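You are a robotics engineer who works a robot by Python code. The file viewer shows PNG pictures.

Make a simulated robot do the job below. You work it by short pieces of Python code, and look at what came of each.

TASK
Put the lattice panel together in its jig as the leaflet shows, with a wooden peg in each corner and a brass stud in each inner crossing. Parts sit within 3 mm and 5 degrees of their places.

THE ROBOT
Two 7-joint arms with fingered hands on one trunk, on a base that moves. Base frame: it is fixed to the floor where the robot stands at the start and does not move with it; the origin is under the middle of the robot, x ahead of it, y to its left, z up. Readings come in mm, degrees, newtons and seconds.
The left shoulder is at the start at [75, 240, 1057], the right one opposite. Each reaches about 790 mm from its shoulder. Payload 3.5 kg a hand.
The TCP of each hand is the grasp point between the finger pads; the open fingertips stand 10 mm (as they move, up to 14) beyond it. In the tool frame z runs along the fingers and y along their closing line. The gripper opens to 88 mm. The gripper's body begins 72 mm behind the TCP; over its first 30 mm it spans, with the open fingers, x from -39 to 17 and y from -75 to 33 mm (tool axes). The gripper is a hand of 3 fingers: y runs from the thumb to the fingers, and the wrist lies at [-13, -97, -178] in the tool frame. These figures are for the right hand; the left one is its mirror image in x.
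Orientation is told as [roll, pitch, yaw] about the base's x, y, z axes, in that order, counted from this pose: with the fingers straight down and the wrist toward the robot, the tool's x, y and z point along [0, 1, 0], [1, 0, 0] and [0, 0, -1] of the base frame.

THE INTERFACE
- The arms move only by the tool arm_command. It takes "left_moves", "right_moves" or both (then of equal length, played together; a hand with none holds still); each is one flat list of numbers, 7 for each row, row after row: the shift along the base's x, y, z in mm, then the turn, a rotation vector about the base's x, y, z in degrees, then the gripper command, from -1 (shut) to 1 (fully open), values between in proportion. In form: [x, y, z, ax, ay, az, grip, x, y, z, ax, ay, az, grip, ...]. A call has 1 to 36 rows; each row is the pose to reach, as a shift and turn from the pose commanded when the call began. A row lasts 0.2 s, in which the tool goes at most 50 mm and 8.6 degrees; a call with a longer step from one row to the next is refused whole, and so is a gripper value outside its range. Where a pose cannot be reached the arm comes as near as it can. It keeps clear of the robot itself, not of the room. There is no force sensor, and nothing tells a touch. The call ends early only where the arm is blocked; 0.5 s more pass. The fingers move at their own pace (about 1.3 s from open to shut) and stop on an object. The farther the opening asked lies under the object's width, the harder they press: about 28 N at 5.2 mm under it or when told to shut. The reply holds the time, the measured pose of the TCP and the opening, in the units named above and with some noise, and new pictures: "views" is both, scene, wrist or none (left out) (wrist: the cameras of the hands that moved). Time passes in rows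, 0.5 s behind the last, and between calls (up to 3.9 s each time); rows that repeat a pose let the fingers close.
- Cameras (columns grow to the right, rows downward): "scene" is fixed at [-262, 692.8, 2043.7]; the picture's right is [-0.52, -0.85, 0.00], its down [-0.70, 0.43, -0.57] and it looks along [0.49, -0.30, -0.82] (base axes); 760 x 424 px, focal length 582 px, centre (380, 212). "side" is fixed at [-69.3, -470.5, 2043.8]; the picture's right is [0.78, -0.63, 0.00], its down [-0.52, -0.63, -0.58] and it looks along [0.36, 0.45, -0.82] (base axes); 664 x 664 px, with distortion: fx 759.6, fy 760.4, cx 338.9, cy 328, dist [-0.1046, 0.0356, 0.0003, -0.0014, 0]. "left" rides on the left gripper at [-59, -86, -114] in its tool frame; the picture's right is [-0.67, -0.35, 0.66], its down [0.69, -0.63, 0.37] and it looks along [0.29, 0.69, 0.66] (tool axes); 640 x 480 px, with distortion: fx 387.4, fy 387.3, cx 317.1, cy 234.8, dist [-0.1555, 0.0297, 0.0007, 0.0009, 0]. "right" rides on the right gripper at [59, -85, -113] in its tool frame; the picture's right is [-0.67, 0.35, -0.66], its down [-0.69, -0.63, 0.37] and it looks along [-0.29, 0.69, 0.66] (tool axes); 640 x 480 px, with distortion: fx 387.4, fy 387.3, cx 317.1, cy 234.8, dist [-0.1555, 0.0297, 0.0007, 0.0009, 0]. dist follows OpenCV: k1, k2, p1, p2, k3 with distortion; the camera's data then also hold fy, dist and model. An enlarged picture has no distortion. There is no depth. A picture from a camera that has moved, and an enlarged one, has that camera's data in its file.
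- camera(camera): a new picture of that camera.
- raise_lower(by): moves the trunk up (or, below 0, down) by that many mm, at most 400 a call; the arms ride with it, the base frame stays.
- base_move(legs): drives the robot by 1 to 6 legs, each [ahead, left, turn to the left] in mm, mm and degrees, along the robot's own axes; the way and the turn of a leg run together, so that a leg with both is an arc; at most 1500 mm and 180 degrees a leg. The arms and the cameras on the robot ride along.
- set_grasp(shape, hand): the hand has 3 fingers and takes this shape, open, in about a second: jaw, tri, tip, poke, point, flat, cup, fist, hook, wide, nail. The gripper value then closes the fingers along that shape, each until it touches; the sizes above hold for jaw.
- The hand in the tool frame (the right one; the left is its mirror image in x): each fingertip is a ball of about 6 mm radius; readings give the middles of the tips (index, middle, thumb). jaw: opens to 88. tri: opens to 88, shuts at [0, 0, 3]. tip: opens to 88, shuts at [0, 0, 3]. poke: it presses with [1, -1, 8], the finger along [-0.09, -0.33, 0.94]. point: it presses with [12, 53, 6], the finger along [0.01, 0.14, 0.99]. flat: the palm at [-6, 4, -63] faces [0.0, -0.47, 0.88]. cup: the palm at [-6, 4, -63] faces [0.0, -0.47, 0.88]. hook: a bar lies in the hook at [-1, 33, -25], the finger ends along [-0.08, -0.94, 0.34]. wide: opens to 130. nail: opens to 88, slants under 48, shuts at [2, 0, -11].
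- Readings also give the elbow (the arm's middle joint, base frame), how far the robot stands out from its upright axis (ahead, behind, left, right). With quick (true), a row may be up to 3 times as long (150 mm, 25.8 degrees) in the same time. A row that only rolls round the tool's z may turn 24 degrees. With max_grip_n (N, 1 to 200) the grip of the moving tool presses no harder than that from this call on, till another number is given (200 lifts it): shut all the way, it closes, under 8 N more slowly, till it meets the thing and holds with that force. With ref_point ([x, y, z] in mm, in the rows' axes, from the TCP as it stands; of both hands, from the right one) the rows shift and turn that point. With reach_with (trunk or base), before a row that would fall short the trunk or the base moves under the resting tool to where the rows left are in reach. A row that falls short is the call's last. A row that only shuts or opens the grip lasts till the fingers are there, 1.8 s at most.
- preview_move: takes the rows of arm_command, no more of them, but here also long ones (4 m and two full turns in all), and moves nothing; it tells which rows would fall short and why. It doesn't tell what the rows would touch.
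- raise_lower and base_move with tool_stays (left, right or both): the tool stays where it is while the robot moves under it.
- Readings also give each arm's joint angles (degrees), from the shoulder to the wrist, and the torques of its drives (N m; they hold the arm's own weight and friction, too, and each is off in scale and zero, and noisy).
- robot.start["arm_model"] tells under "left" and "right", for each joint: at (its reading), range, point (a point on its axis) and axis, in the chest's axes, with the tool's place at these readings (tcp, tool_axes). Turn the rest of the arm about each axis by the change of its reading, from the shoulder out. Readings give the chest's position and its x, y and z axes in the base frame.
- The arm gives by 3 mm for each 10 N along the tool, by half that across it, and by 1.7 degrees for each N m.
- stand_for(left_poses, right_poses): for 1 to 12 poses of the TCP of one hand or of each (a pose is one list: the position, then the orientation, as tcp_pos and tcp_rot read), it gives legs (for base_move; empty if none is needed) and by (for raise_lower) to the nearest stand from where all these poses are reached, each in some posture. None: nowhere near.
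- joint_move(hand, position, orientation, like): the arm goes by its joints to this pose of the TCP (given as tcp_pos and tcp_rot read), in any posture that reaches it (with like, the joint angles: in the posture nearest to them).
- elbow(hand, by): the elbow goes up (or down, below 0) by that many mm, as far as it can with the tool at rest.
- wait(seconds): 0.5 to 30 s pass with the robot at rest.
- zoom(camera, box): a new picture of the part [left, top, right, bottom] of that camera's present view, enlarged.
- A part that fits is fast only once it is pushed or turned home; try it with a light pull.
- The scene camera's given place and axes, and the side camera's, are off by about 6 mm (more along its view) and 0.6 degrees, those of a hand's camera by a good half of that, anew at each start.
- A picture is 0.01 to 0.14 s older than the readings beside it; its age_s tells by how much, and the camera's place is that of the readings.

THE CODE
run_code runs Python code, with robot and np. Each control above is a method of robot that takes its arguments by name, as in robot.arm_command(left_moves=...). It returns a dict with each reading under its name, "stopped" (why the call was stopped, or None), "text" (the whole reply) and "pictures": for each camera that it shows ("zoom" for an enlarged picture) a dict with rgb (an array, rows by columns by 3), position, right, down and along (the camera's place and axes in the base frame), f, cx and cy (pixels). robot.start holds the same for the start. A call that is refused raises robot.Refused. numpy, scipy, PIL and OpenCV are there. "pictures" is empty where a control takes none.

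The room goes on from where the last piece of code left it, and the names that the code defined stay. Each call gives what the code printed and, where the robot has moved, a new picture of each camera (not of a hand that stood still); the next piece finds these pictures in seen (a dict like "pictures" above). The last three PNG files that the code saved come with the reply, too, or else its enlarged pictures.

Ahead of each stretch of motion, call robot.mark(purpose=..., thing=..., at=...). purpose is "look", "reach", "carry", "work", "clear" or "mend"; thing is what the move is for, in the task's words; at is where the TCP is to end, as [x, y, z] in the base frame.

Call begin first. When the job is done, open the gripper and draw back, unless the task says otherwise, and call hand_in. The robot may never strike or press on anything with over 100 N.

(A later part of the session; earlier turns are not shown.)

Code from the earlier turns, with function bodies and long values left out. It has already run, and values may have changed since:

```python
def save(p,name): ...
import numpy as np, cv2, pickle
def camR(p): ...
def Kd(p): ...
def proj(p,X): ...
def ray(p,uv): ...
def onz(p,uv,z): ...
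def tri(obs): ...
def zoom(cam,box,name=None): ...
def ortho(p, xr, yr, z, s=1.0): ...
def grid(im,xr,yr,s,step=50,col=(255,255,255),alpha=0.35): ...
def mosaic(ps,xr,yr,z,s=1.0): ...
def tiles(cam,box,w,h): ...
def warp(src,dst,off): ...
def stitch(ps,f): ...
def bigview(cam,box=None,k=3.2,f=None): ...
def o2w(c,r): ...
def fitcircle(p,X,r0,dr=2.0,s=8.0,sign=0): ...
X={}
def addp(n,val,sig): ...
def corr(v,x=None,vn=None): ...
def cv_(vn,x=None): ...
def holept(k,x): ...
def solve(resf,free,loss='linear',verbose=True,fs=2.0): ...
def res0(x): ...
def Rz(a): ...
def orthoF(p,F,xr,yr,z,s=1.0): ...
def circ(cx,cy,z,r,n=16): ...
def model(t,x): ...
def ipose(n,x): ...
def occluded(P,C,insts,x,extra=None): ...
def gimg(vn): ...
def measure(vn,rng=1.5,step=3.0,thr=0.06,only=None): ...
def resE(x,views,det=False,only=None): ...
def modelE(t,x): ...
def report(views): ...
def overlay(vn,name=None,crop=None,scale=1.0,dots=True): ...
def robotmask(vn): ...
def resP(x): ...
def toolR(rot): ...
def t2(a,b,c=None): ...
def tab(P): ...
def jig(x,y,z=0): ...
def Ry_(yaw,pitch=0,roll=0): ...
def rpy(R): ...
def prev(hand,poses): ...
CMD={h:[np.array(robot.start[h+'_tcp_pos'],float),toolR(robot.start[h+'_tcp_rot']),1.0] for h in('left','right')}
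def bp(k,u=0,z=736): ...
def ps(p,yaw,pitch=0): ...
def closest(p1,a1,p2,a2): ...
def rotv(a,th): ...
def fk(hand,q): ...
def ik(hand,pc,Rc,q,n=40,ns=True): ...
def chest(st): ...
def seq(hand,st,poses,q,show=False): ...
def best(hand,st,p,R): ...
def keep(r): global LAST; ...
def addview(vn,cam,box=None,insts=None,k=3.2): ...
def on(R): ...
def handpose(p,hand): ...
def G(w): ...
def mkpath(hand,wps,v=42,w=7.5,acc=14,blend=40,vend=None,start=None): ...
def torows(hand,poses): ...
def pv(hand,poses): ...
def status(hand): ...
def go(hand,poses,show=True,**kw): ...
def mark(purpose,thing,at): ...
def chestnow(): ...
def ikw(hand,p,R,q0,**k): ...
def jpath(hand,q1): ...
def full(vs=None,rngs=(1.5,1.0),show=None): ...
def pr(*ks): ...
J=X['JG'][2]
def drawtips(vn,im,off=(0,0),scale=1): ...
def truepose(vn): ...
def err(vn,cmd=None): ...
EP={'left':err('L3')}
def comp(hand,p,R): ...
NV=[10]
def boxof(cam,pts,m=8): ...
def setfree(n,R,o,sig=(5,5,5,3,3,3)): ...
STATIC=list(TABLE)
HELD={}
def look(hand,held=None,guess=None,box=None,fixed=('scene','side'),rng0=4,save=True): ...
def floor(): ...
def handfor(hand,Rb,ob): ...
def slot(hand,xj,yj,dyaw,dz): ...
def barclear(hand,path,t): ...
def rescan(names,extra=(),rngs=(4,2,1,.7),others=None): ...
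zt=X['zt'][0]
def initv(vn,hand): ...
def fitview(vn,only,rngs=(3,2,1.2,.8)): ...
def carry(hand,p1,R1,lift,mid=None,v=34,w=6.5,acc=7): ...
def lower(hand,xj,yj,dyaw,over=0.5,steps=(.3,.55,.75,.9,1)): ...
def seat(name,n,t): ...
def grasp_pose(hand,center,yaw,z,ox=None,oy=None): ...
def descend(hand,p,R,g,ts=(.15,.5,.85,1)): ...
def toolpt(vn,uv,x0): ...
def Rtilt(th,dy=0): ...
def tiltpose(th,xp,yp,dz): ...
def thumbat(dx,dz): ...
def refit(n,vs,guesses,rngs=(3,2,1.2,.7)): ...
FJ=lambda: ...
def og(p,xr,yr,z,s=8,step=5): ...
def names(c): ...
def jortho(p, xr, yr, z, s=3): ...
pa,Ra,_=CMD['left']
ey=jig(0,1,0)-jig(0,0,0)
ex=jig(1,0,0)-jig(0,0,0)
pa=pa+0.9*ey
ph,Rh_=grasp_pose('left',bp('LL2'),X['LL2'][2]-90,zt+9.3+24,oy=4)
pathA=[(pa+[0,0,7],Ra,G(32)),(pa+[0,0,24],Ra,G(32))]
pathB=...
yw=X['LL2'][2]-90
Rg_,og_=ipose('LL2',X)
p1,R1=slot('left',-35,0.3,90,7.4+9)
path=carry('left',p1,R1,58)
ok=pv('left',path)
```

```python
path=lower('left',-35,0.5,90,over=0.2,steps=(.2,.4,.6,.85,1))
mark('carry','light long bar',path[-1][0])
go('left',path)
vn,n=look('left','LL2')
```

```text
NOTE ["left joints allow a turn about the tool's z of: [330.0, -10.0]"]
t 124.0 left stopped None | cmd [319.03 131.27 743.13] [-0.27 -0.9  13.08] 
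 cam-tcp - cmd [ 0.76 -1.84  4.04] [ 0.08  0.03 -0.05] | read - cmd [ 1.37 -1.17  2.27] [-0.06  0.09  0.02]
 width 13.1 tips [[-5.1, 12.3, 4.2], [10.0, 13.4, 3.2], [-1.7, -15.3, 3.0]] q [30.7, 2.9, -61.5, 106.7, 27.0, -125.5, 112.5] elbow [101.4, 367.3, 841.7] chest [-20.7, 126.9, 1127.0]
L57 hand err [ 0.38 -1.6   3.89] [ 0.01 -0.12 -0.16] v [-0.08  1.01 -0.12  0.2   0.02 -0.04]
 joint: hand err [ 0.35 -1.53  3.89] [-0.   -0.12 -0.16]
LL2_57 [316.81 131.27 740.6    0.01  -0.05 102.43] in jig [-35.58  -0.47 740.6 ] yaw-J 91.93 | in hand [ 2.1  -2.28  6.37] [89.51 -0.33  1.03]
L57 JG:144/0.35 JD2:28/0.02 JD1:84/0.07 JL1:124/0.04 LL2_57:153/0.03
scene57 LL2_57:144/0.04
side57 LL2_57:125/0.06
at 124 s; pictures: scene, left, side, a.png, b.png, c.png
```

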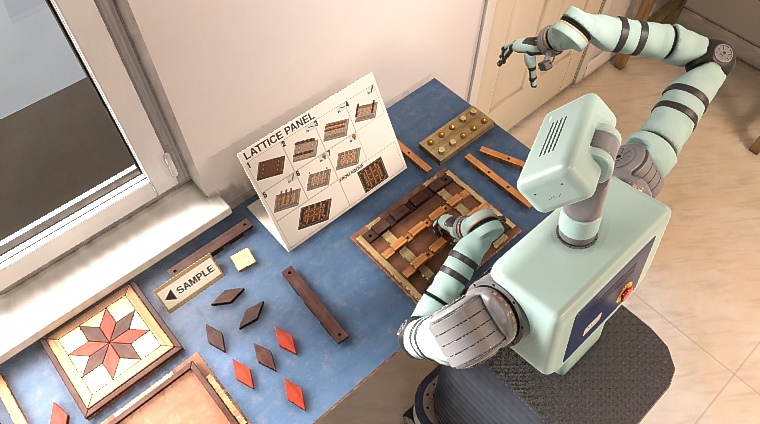

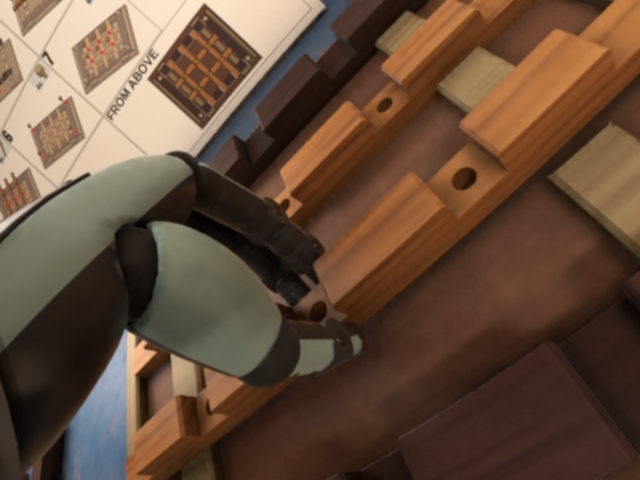

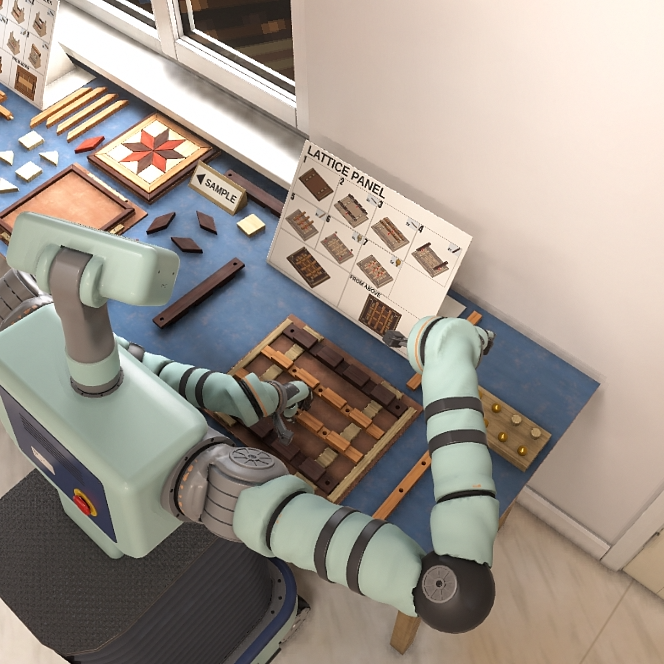

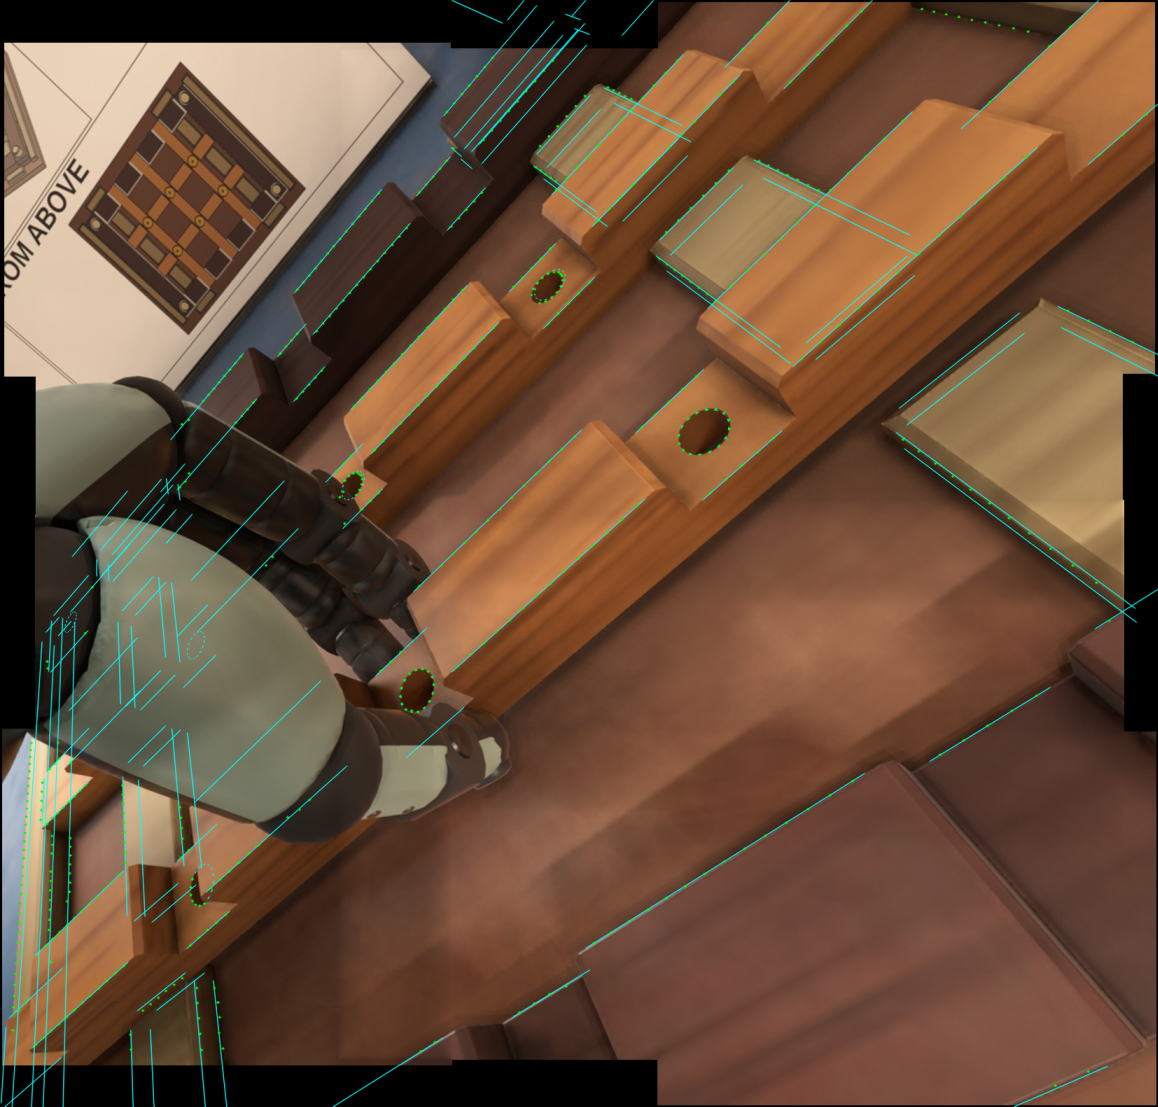

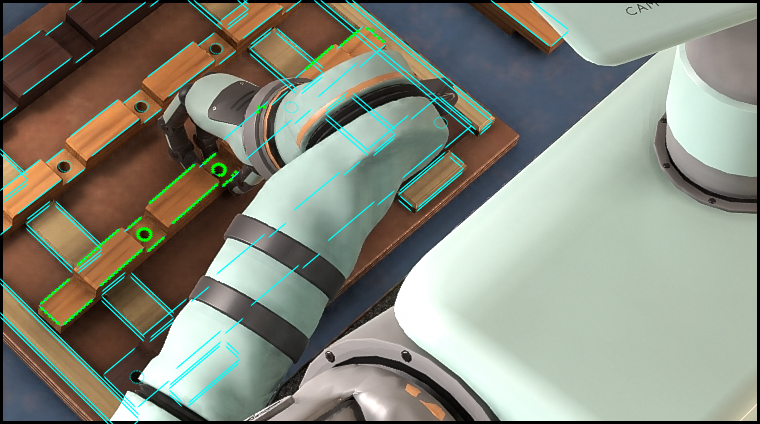

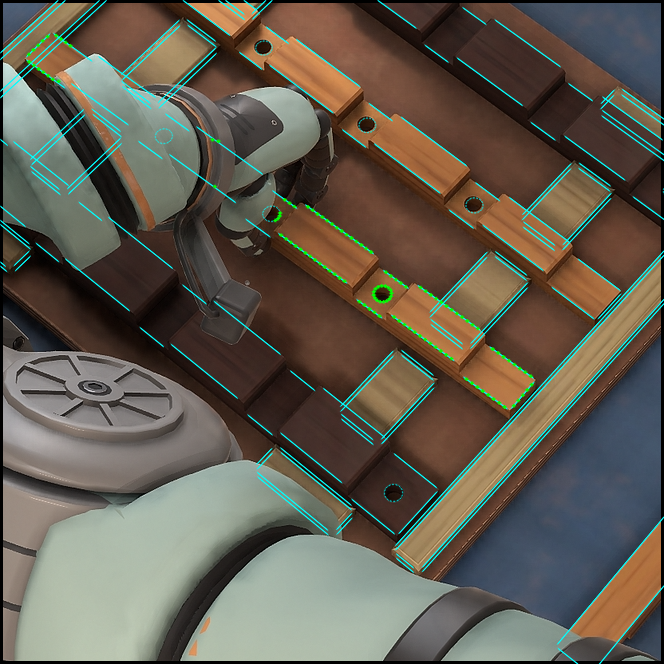

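```python
EP['left']=(np.array([0.5,-1.2,0.3]),EP['left'][1])
pa,Ra,_=CMD['left']
p1,R1=slot('left',-35,0.3,90,7.3)
print(p1-pa, rpy(R1))
mark('mend','light long bar',p1)
go('left',[(np.r_[pa[:2],p1[2]],Ra,-1),(p1,R1,-1)])
vn,n=look('left','LL2',save=False)
overlay('side%d'%NV[0],'c.png')
```

```text
[0.23 0.46 4.39] [-0.31 -0.91 11.16]
NOTE ["left joints allow a turn about the tool's z of: [330.0, -20.0]"]
t 124.7 left stopped None | cmd [319.26 131.73 747.52] [-0.31 -0.91 11.16] 
 cam-tcp - cmd [ 0.9  -1.26  0.47] [ 0.05 -0.05  0.07] | read - cmd [ 0.24 -0.63  0.08] [-0.07 -0.11  0.24]
 width 13.0 tips [[-5.1, 12.3, 4.2], [8.7, 13.4, 2.2], [-0.2, -14.5, 3.0]] q [32.1, 4.6, -62.5, 107.9, 28.6, -124.9, 112.7] elbow [99.7, 377.4, 845.9] chest [-19.4, 126.8, 1126.1]
L58 hand err [ 0.86 -1.07 -0.1 ] [-0.15 -0.27 -0.03] v [-0.02  1.05  0.31  0.26  0.07 -0.15]
 joint: hand err [ 0.81 -1.05 -0.11] [-0.12 -0.28  0.04]
LL2_58 [317.73 132.38 740.48  -0.03  -0.21  99.33] in jig [-34.47   0.45 740.48] yaw-J 88.83 | in hand [ 2.18 -2.1   6.87] [88.13 -0.66  1.14]
L58 JG:137/0.28 JD2:29/0.03 JD1:87/0.09 JL1:130/0.04 LL2_58:155/0.04
scene58 LL2_58:135/0.06
side58 LL2_58:132/0.12
at 125 s; pictures: scene, side, c.png
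```

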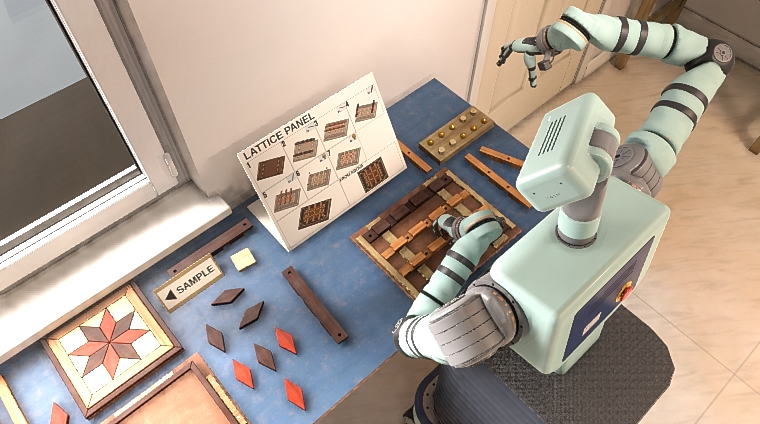

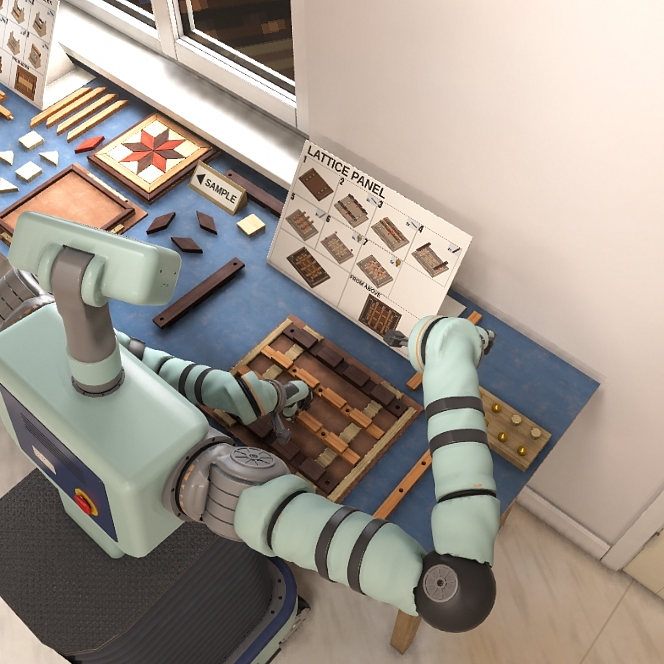

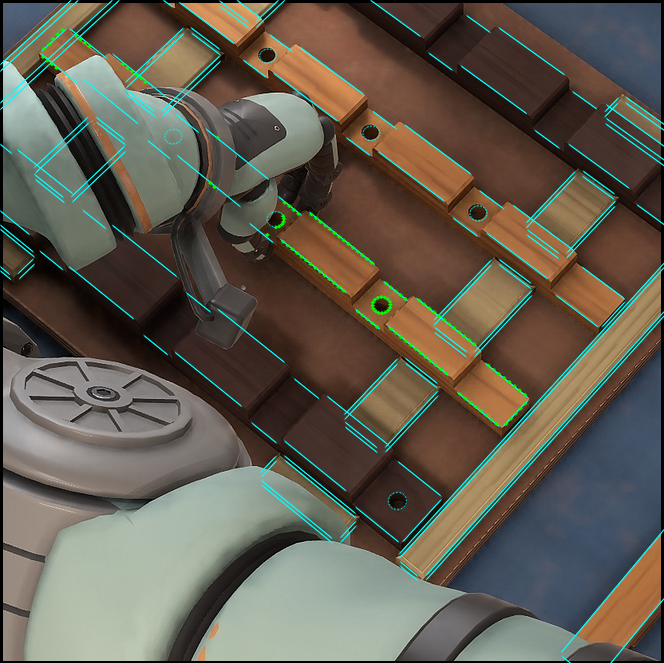

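```python
pa,Ra,_=CMD['left']
path=[(pa-0.5*ex*s+[0,0,-dz],Rz(a)@Ra,-1) for s,a,dz in[(.4,.25,.7),(.8,.55,1.4),(1,.85,2.1),(1,1.1,2.9)]]
mark('mend','light long bar',path[-1][0])
go('left',path)
vn,n=look('left','LL2',save=False)
overlay('side%d'%NV[0],'c.png')
```

```text
NOTE ["left joints allow a turn about the tool's z of: [330.0, -10.0]"]
t 125.8 left stopped None | cmd [318.77 131.63 744.62] [-0.31 -0.91 12.26] 
 cam-tcp - cmd [ 0.85 -2.03  1.58] [-0.06 -0.18 -0.12] | read - cmd [ 0.13 -0.53  1.08] [-0.16 -0.13  0.04]
 width 13.1 tips [[-5.1, 12.3, 4.2], [8.9, 14.3, 3.4], [-0.2, -14.5, 3.0]] q [31.5, 4.1, -62.3, 107.7, 28.1, -125.4, 113.2] elbow [103.4, 377.7, 842.2] chest [-19.7, 126.5, 1126.2]
L59 hand err [ 0.69 -0.9   2.33] [-0.06 -0.36 -0.46] v [-1.31  1.35 -0.28  0.35  0.04  0.15]
 joint: hand err [ 0.66 -0.83  2.34] [-0.08 -0.35 -0.47]
LL2_59 [317.29 132.6  740.57   0.08  -0.02  98.43] in jig [-34.87   0.74 740.57] yaw-J 87.92 | in hand [ 2.24 -1.87  6.34] [86.64 -0.41  1.34]
L59 JG:143/0.27 JD2:28/0.03 JD1:80/0.09 JL1:124/0.03 LL2_59:156/0.03
scene59 LL2_59:131/0.04
side59 LL2_59:136/0.06
at 126 s; pictures: scene, side, c.png
```

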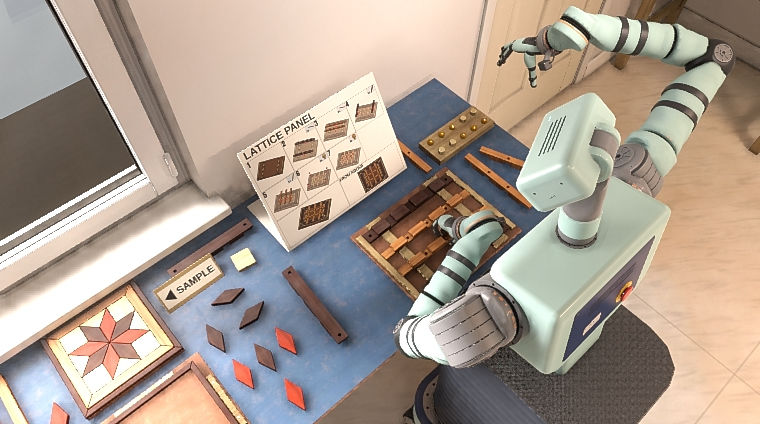

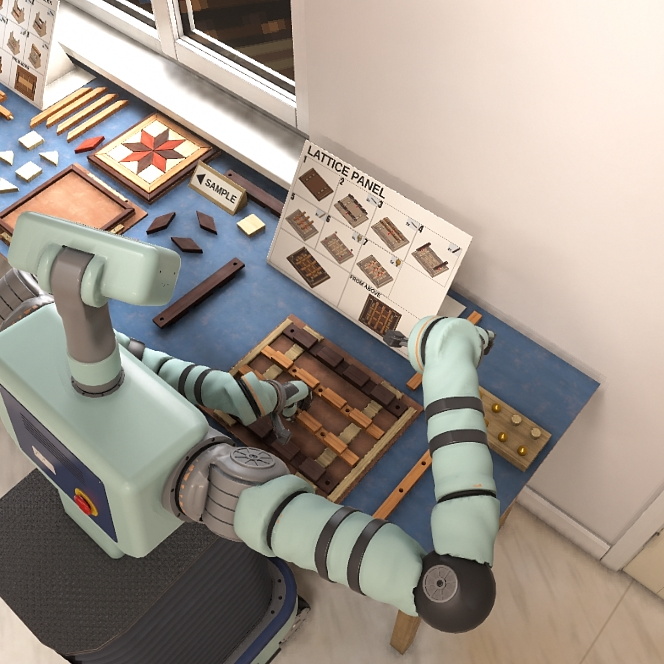

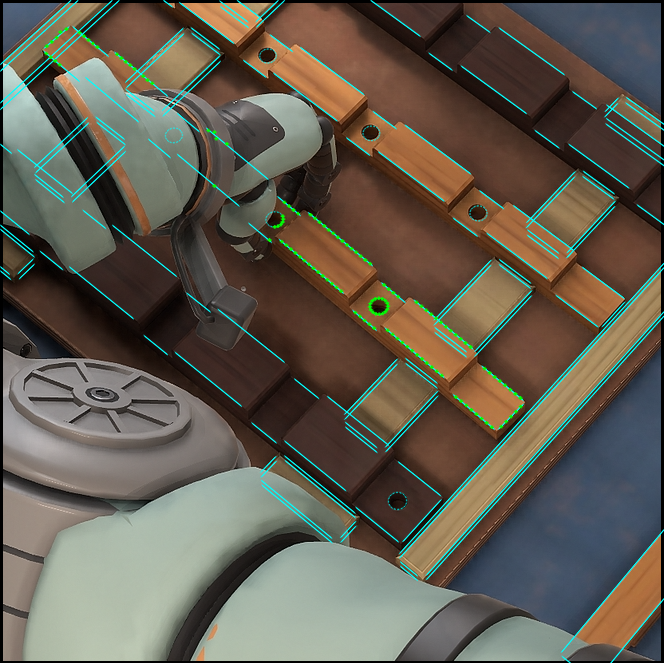

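```python
pa,Ra,_=CMD['left']
path=[(pa+dx*ex+[0,0,-dz],Ra,-1) for dx,dz in[(1.5,0),(3,.2),(4.0,.8)]]
mark('mend','light long bar',path[-1][0])
go('left',path)
vn,n=look('left','LL2',save=False)
def ends(n,L=103):
    Rb,ob=ipose(n,X)
    for u in(-L,L): print(' u',u,tab(ob+Rb@[u,0,0]))
ends(n)
overlay('side%d'%NV[0],'c.png')
```

```text
NOTE ["left joints allow a turn about the tool's z of: [330.0, -20.0]"]
t 126.6 left stopped None | cmd [322.7  132.36 743.82] [-0.31 -0.91 12.26] 
 cam-tcp - cmd [ 0.33 -0.93  0.22] [ 0.06  0.07 -0.13] | read - cmd [ 0.   -0.56  0.68] [ 0.01  0.01 -0.06]
 width 13.3 tips [[-5.1, 12.3, 4.2], [9.6, 13.3, 2.4], [-0.2, -14.5, 3.0]] q [32.0, 4.2, -62.2, 106.8, 28.2, -124.5, 113.0] elbow [104.1, 377.4, 846.4] chest [-19.6, 126.7, 1126.1]
L60 hand err [-0.42 -1.03  0.39] [-0.01 -0.18 -0.14] v [ 0.23  1.   -0.73  0.2  -0.07 -0.14]
 joint: hand err [-0.49 -0.95  0.4 ] [-0.01 -0.18 -0.12]
LL2_60 [319.59 133.28 738.13   0.08  -1.63  99.12] in jig [-32.48   0.99 738.13] yaw-J 88.61 | in hand [ 2.41 -2.28  6.03] [86.94 -1.94  1.17]
L60 JG:125/0.29 JD2:23/0.02 JD1:78/0.07 JL1:127/0.04 LL2_60:153/0.03
scene60 LL2_60:129/0.04
side60 LL2_60:135/0.07
 u -103 [ -34.98 -101.94  735.2 ]
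 u 103 [-29.98 103.92 741.07]
at 127 s; pictures: scene, left, side, c.png
```

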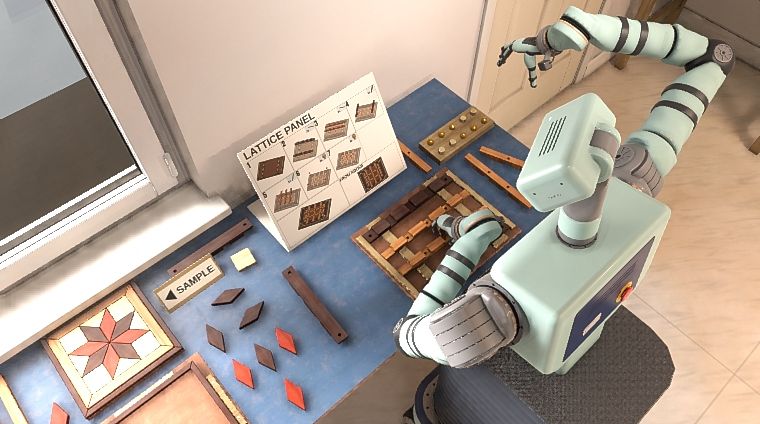

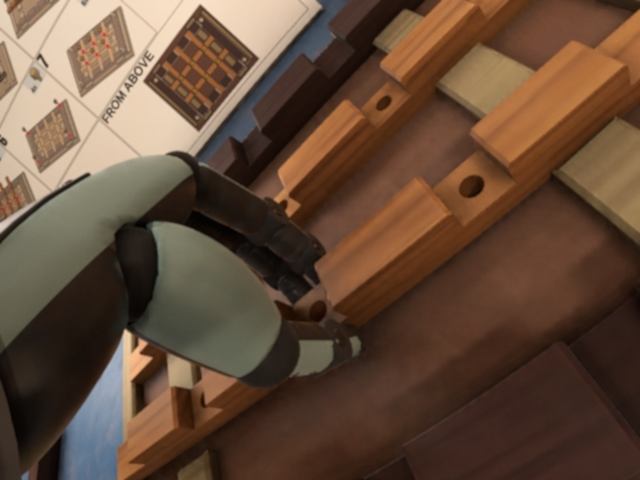

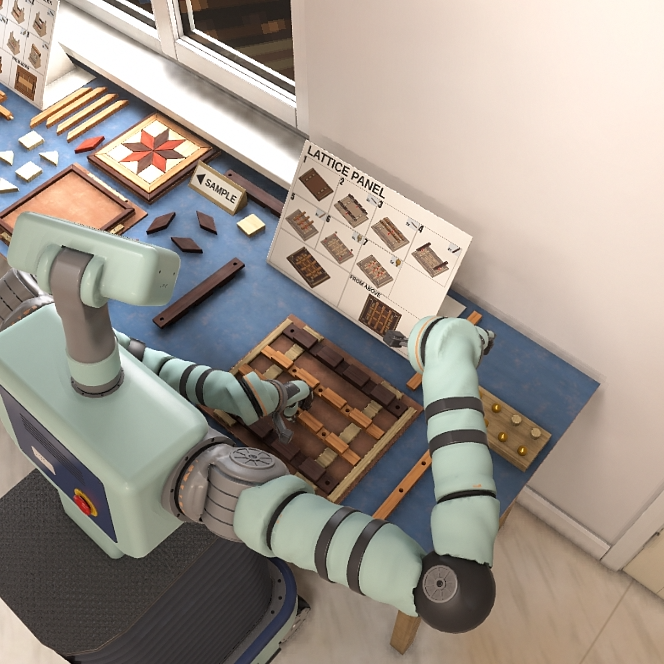

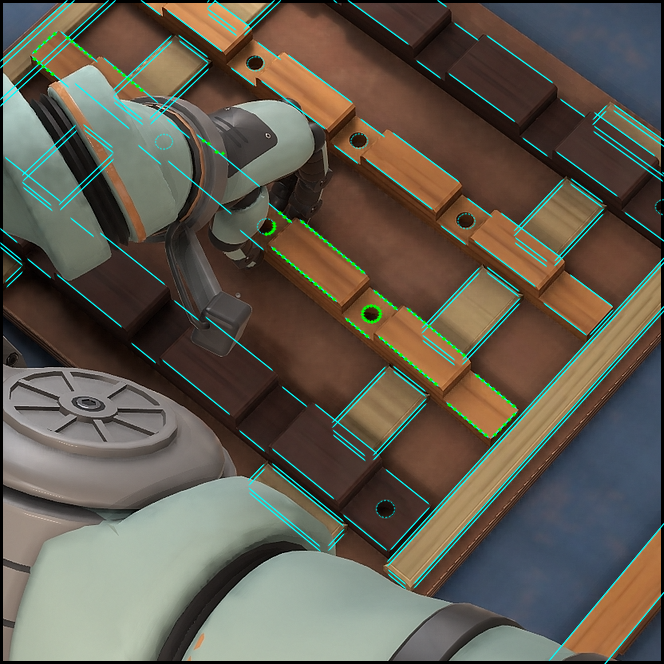

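```python
pa,Ra,_=CMD['left']
path=[(pa+dx*ex+dy*ey+[0,0,-dz],Ra,-1) for dx,dy,dz in[(-1.5,-.3,.3),(-2.9,-.6,.8)]]
mark('mend','light long bar',path[-1][0])
go('left',path)
vn,n=look('left','LL2',save=False)
ends(n)
overlay('side%d'%NV[0],'c.png')
```

```text
NOTE ["left joints allow a turn about the tool's z of: [330.0, -10.0]"]
t 127.5 left stopped None | cmd [319.96 131.25 743.02] [-0.31 -0.91 12.26] 
 cam-tcp - cmd [ 0.68 -0.69  0.1 ] [ 0.04 -0.01 -0.08] | read - cmd [ 0.24 -0.55 -0.22] [ 0.06 -0.19  0.04]
 width 13.3 tips [[-5.1, 12.3, 4.2], [9.6, 13.3, 2.4], [-1.3, -14.8, 2.9]] q [31.6, 4.1, -62.6, 106.9, 27.7, -124.6, 113.2] elbow [101.8, 376.9, 843.2] chest [-19.6, 126.5, 1126.1]
L61 hand err [-0.37 -1.34  0.55] [-0.02 -0.24 -0.08] v [ 0.51  0.77 -1.32  0.18 -0.08 -0.14]
 joint: hand err [-0.38 -1.3   0.54] [-0.03 -0.25 -0.08]
LL2_61 [317.13 131.51 737.    -0.01  -1.02 100.31] in jig [-35.23  -0.3  737.  ] yaw-J 89.81 | in hand [ 2.09 -2.2   6.51] [88.11 -1.38  1.15]
L61 JG:133/0.24 JD2:28/0.03 JD1:77/0.09 JL1:119/0.04 LL2_61:153/0.03
scene61 LL2_61:136/0.04
side61 LL2_61:132/0.08
 u -103 [ -35.57 -103.28  735.17]
 u 103 [-34.88 102.68 738.83]
at 127 s; pictures: scene, side, c.png
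```

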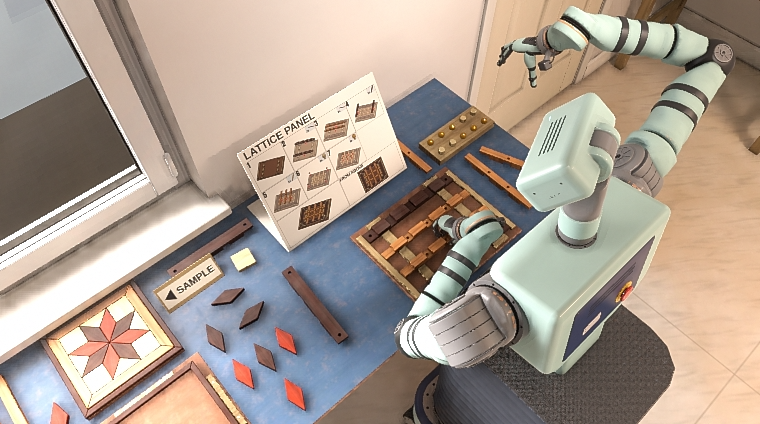

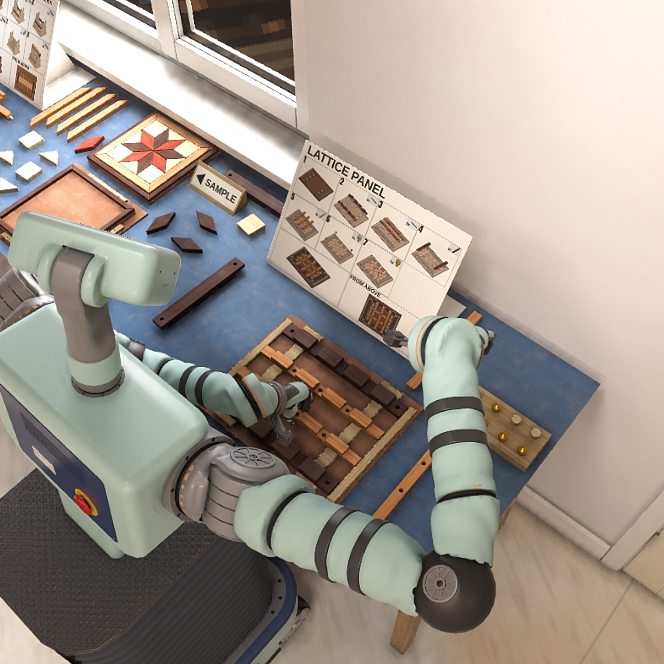

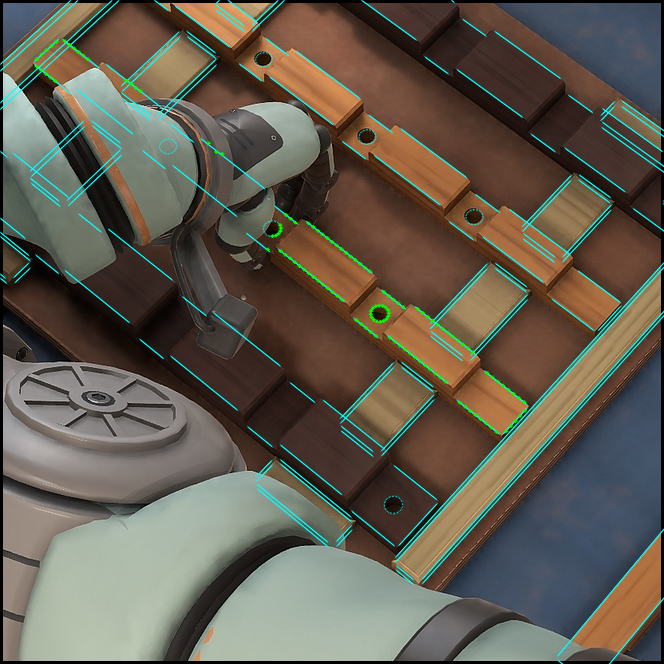

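```python
pa,Ra,_=CMD['left']
mark('clear','light long bar',pa+[0,0,24])
go('left',[(pa,Ra,G(32))],show=False)
HELD.pop('left',None); EP['left']=(np.array([-.5,-.8,0.]),np.array([0,0,0.]))
ph,Rh_=grasp_pose('left',bp('CD1'),X['CD1'][2]-90,zt+17.5+20)
pathA=[(pa+[0,0,7],Ra,G(32)),(pa+[0,0,24],Ra,G(33))]
pathB=mkpath('left',[(pa+[0,0,50],Ra,G(36),22),(np.r_[ph[:2],pa[2]+50],Rh_,G(44),25),(ph,Rh_,G(44))],start=(pa+[0,0,24],Ra,G(33)))
ok=pv('left',pathA+pathB); print(ok,len(pathB),tab(ph))
if ok=='every row is in reach':
    mark('reach','dark cross rail',ph)
    go('left',pathA+pathB)
    seat('JL2','LL2_61','LL')
    print(X['JL2'],X['JL1'],X['JD1'],X['JD2'])
    vs=rescan(['JL1','JL2','JD1','JD2'])
    overlay(vs[1],'c.png')
    vn,n=look('left')
```

```text
NOTE ["left joints allow a turn about the tool's z of: [330.0, -10.0]"]
every row is in reach 17 [ 52.04 367.14 759.04]
NOTE ["left joints allow a turn about the tool's z of: [190.0, -50.0]"]
t 133.1 left stopped None | cmd [335.94 508.69 759.04] [  0.     0.   -82.53] 
 cam-tcp - cmd [-1.24 -2.02  0.69] [-0.04  0.1  -0.21] | read - cmd [-0.14 -0.99 -0.54] [-0.01  0.1  -0.07]
 width 42.6 tips [[-5.4, 27.8, 4.1], [8.3, 28.2, 2.8], [0.0, -27.7, 3.1]] q [39.0, 69.1, -46.3, 89.2, 132.3, -74.6, -61.8] elbow [64.2, 648.2, 1029.1] chest [-20.1, 127.7, 1126.7]
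[317.13 131.51 100.31] [386.41 144.04 100.47] [454.45 157.7  100.43] [248.61 119.71 100.49]
JL1 [386.25 145.1  100.48] moved [-0.16  1.06  0.01] jig [ 35.21   0.47 734.1 ]
JL2 [317.4  131.84 100.57] moved [0.27 0.33 0.25] jig [-34.9   -0.02 734.1 ]
JD1 [454.36 157.57 100.4 ] moved [-0.09 -0.12 -0.03] jig [104.45   0.31 734.1 ]
JD2 [248.64 119.72 100.49] moved [0.03 0.01 0.  ] jig [-104.71    0.6   734.1 ]
scene62 JD2:204/0.11 JD1:205/0.06 JL1:220/0.04 JL2:221/0.05
side62 JD2:211/0.15 JD1:211/0.08 JL1:223/0.06 JL2:222/0.07
L63 hand err [-0.98 -1.99 -0.22] [-0.21  0.19 -0.1 ] v [ 0.53  0.72  0.63  0.07 -0.08 -0.19]
L63 CD1:175/0.03 CL1:115/0.24 CL2:106/0.21 CL3:53/0.22 JG:491/0.42 JD1:128/0.14 JL1:135/0.07 JL2:119/0.20
at 133 s; pictures: scene, left, side, c.png, a.png
```

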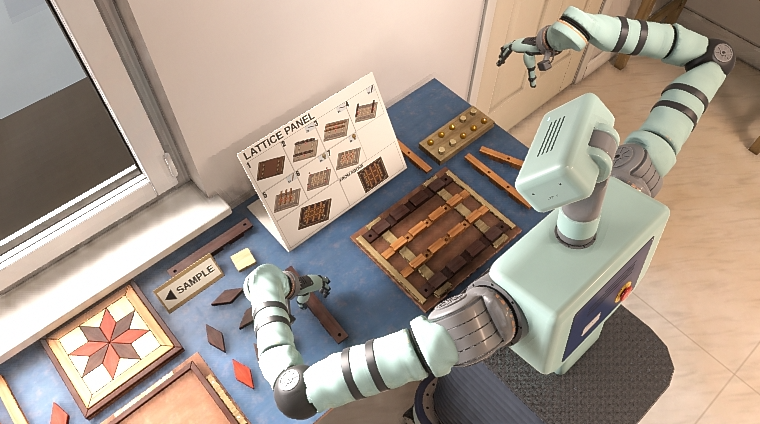

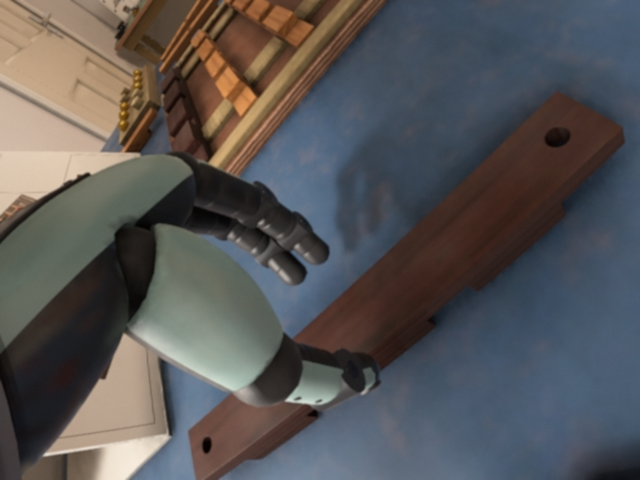

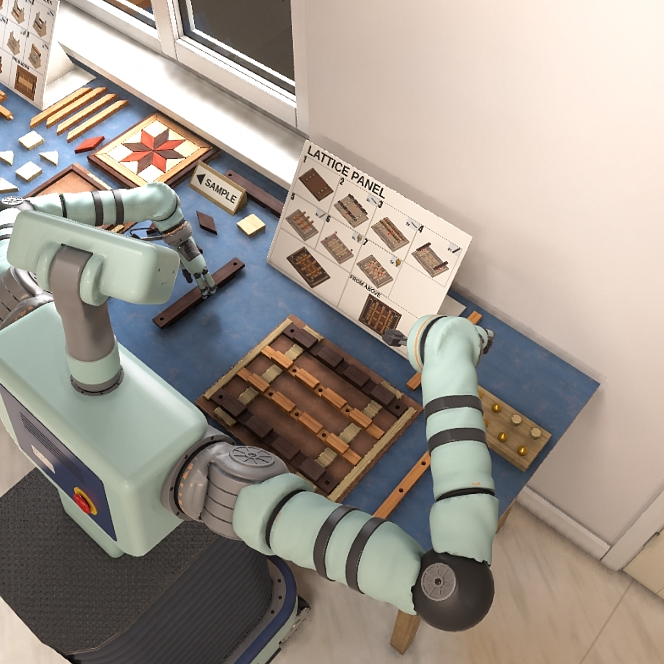

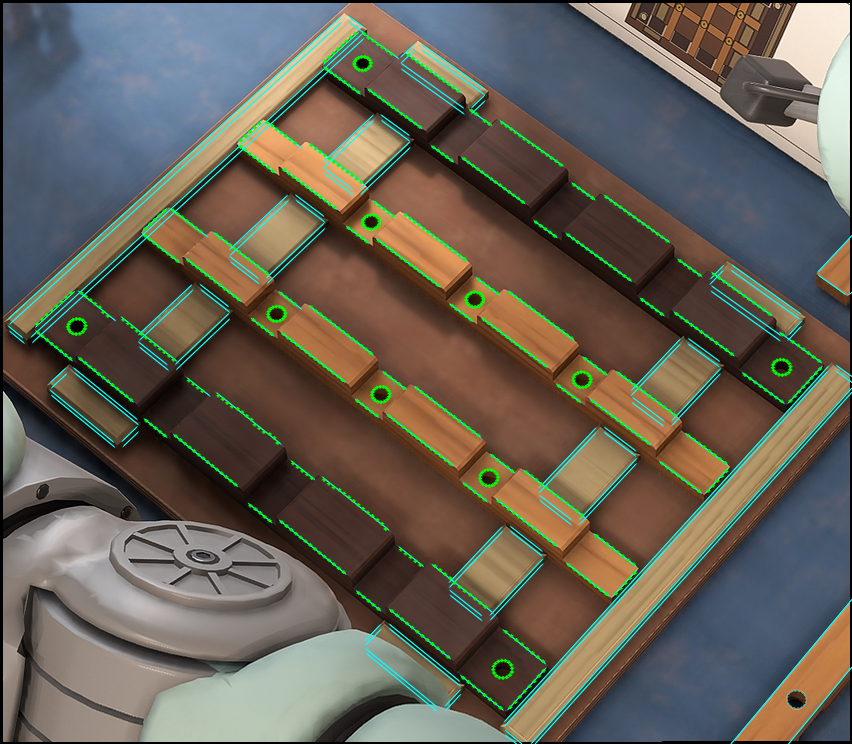

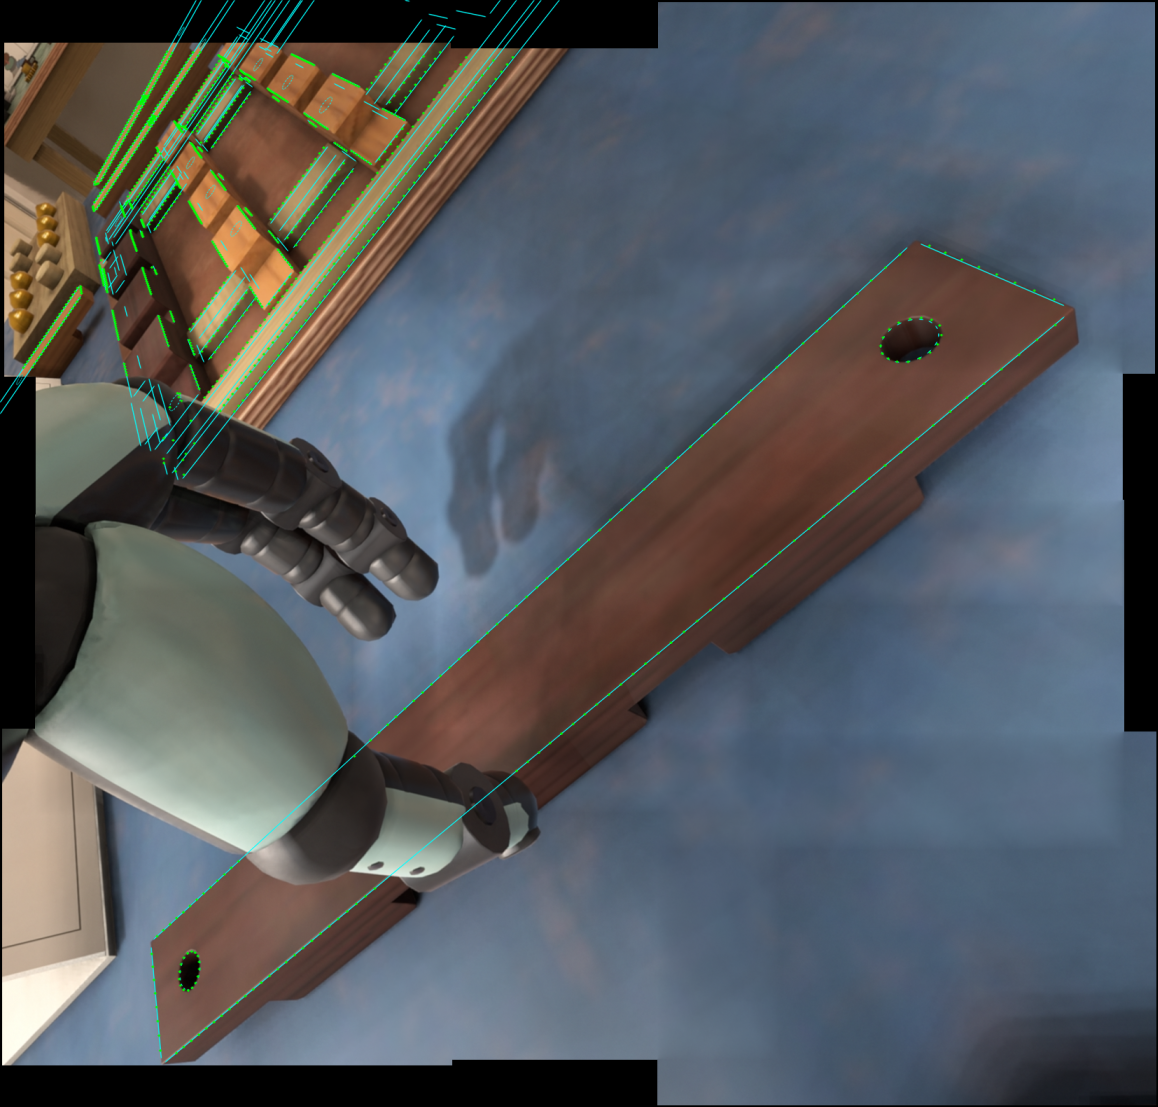

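```python
pg,Rg=grasp_pose('left',bp('CD1'),X['CD1'][2]-90,zt+16.8,ox=1.9)
test=mkpath('left',[(CMD['left'][0]+[0,0,40],Rg,0,22),(jig(0,-140,800),Ry_(J-90),0,22),(jig(0,-140,750),Ry_(J-90),0)])
ok=pv('left',test); print(ok)
mark('reach','dark cross rail',pg)
path=descend('left',pg,Rg,G(44),ts=(.25,.7,1))+[(pg,Rg,-1)]
go('left',path,max_grip_n=10)
STATIC.remove('CD1')
vn,n=look('left','CD1',ipose('CD1',X),save=False)
overlay(vn,'a.png')
```

```text
every row is in reach
NOTE ["left joints allow a turn about the tool's z of: [180.0, -50.0]"]
t 135.4 left stopped None | cmd [336.12 509.84 738.56] [  0.22   0.18 -82.44] 
 cam-tcp - cmd [-0.7  -1.02  0.24] [ 0.03  0.09 -0.14] | read - cmd [-0.02  0.06 -0.06] [ 0.12  0.03 -0.16]
 width 23.0 tips [[-4.3, 16.8, 3.7], [8.6, 18.6, 2.4], [0.5, -21.6, 3.3]] q [38.1, 66.9, -46.7, 86.7, 130.4, -73.7, -63.8] elbow [66.7, 643.9, 1019.2] chest [-20.1, 127.8, 1126.7]
L64 hand err [-1.25 -0.59  1.34] [ 0.15  0.12 -0.16] v [-0.47 -0.57 -1.18 -0.06  0.1   0.04]
 joint: hand err [-1.1  -1.49  1.13] [ 0.15  0.1  -0.15]
CD1_64 [336.8  510.9  721.38  -0.51   0.02   7.37] in jig [ 53.29 369.15 721.38] yaw-J -3.14 | in hand [ 2.05 -2.19 18.33] [89.95  0.16 -0.84]
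L64 CL1:97/0.24 CL2:90/0.23 CL3:39/0.11 JG:409/0.46 JD1:142/0.17 JL1:128/0.05 JL2:54/0.09 CD1_64:143/0.03
scene64 CD1_64:146/0.12
side64 CD1_64:172/0.03
at 135 s; pictures: scene, left, side, a.png
```

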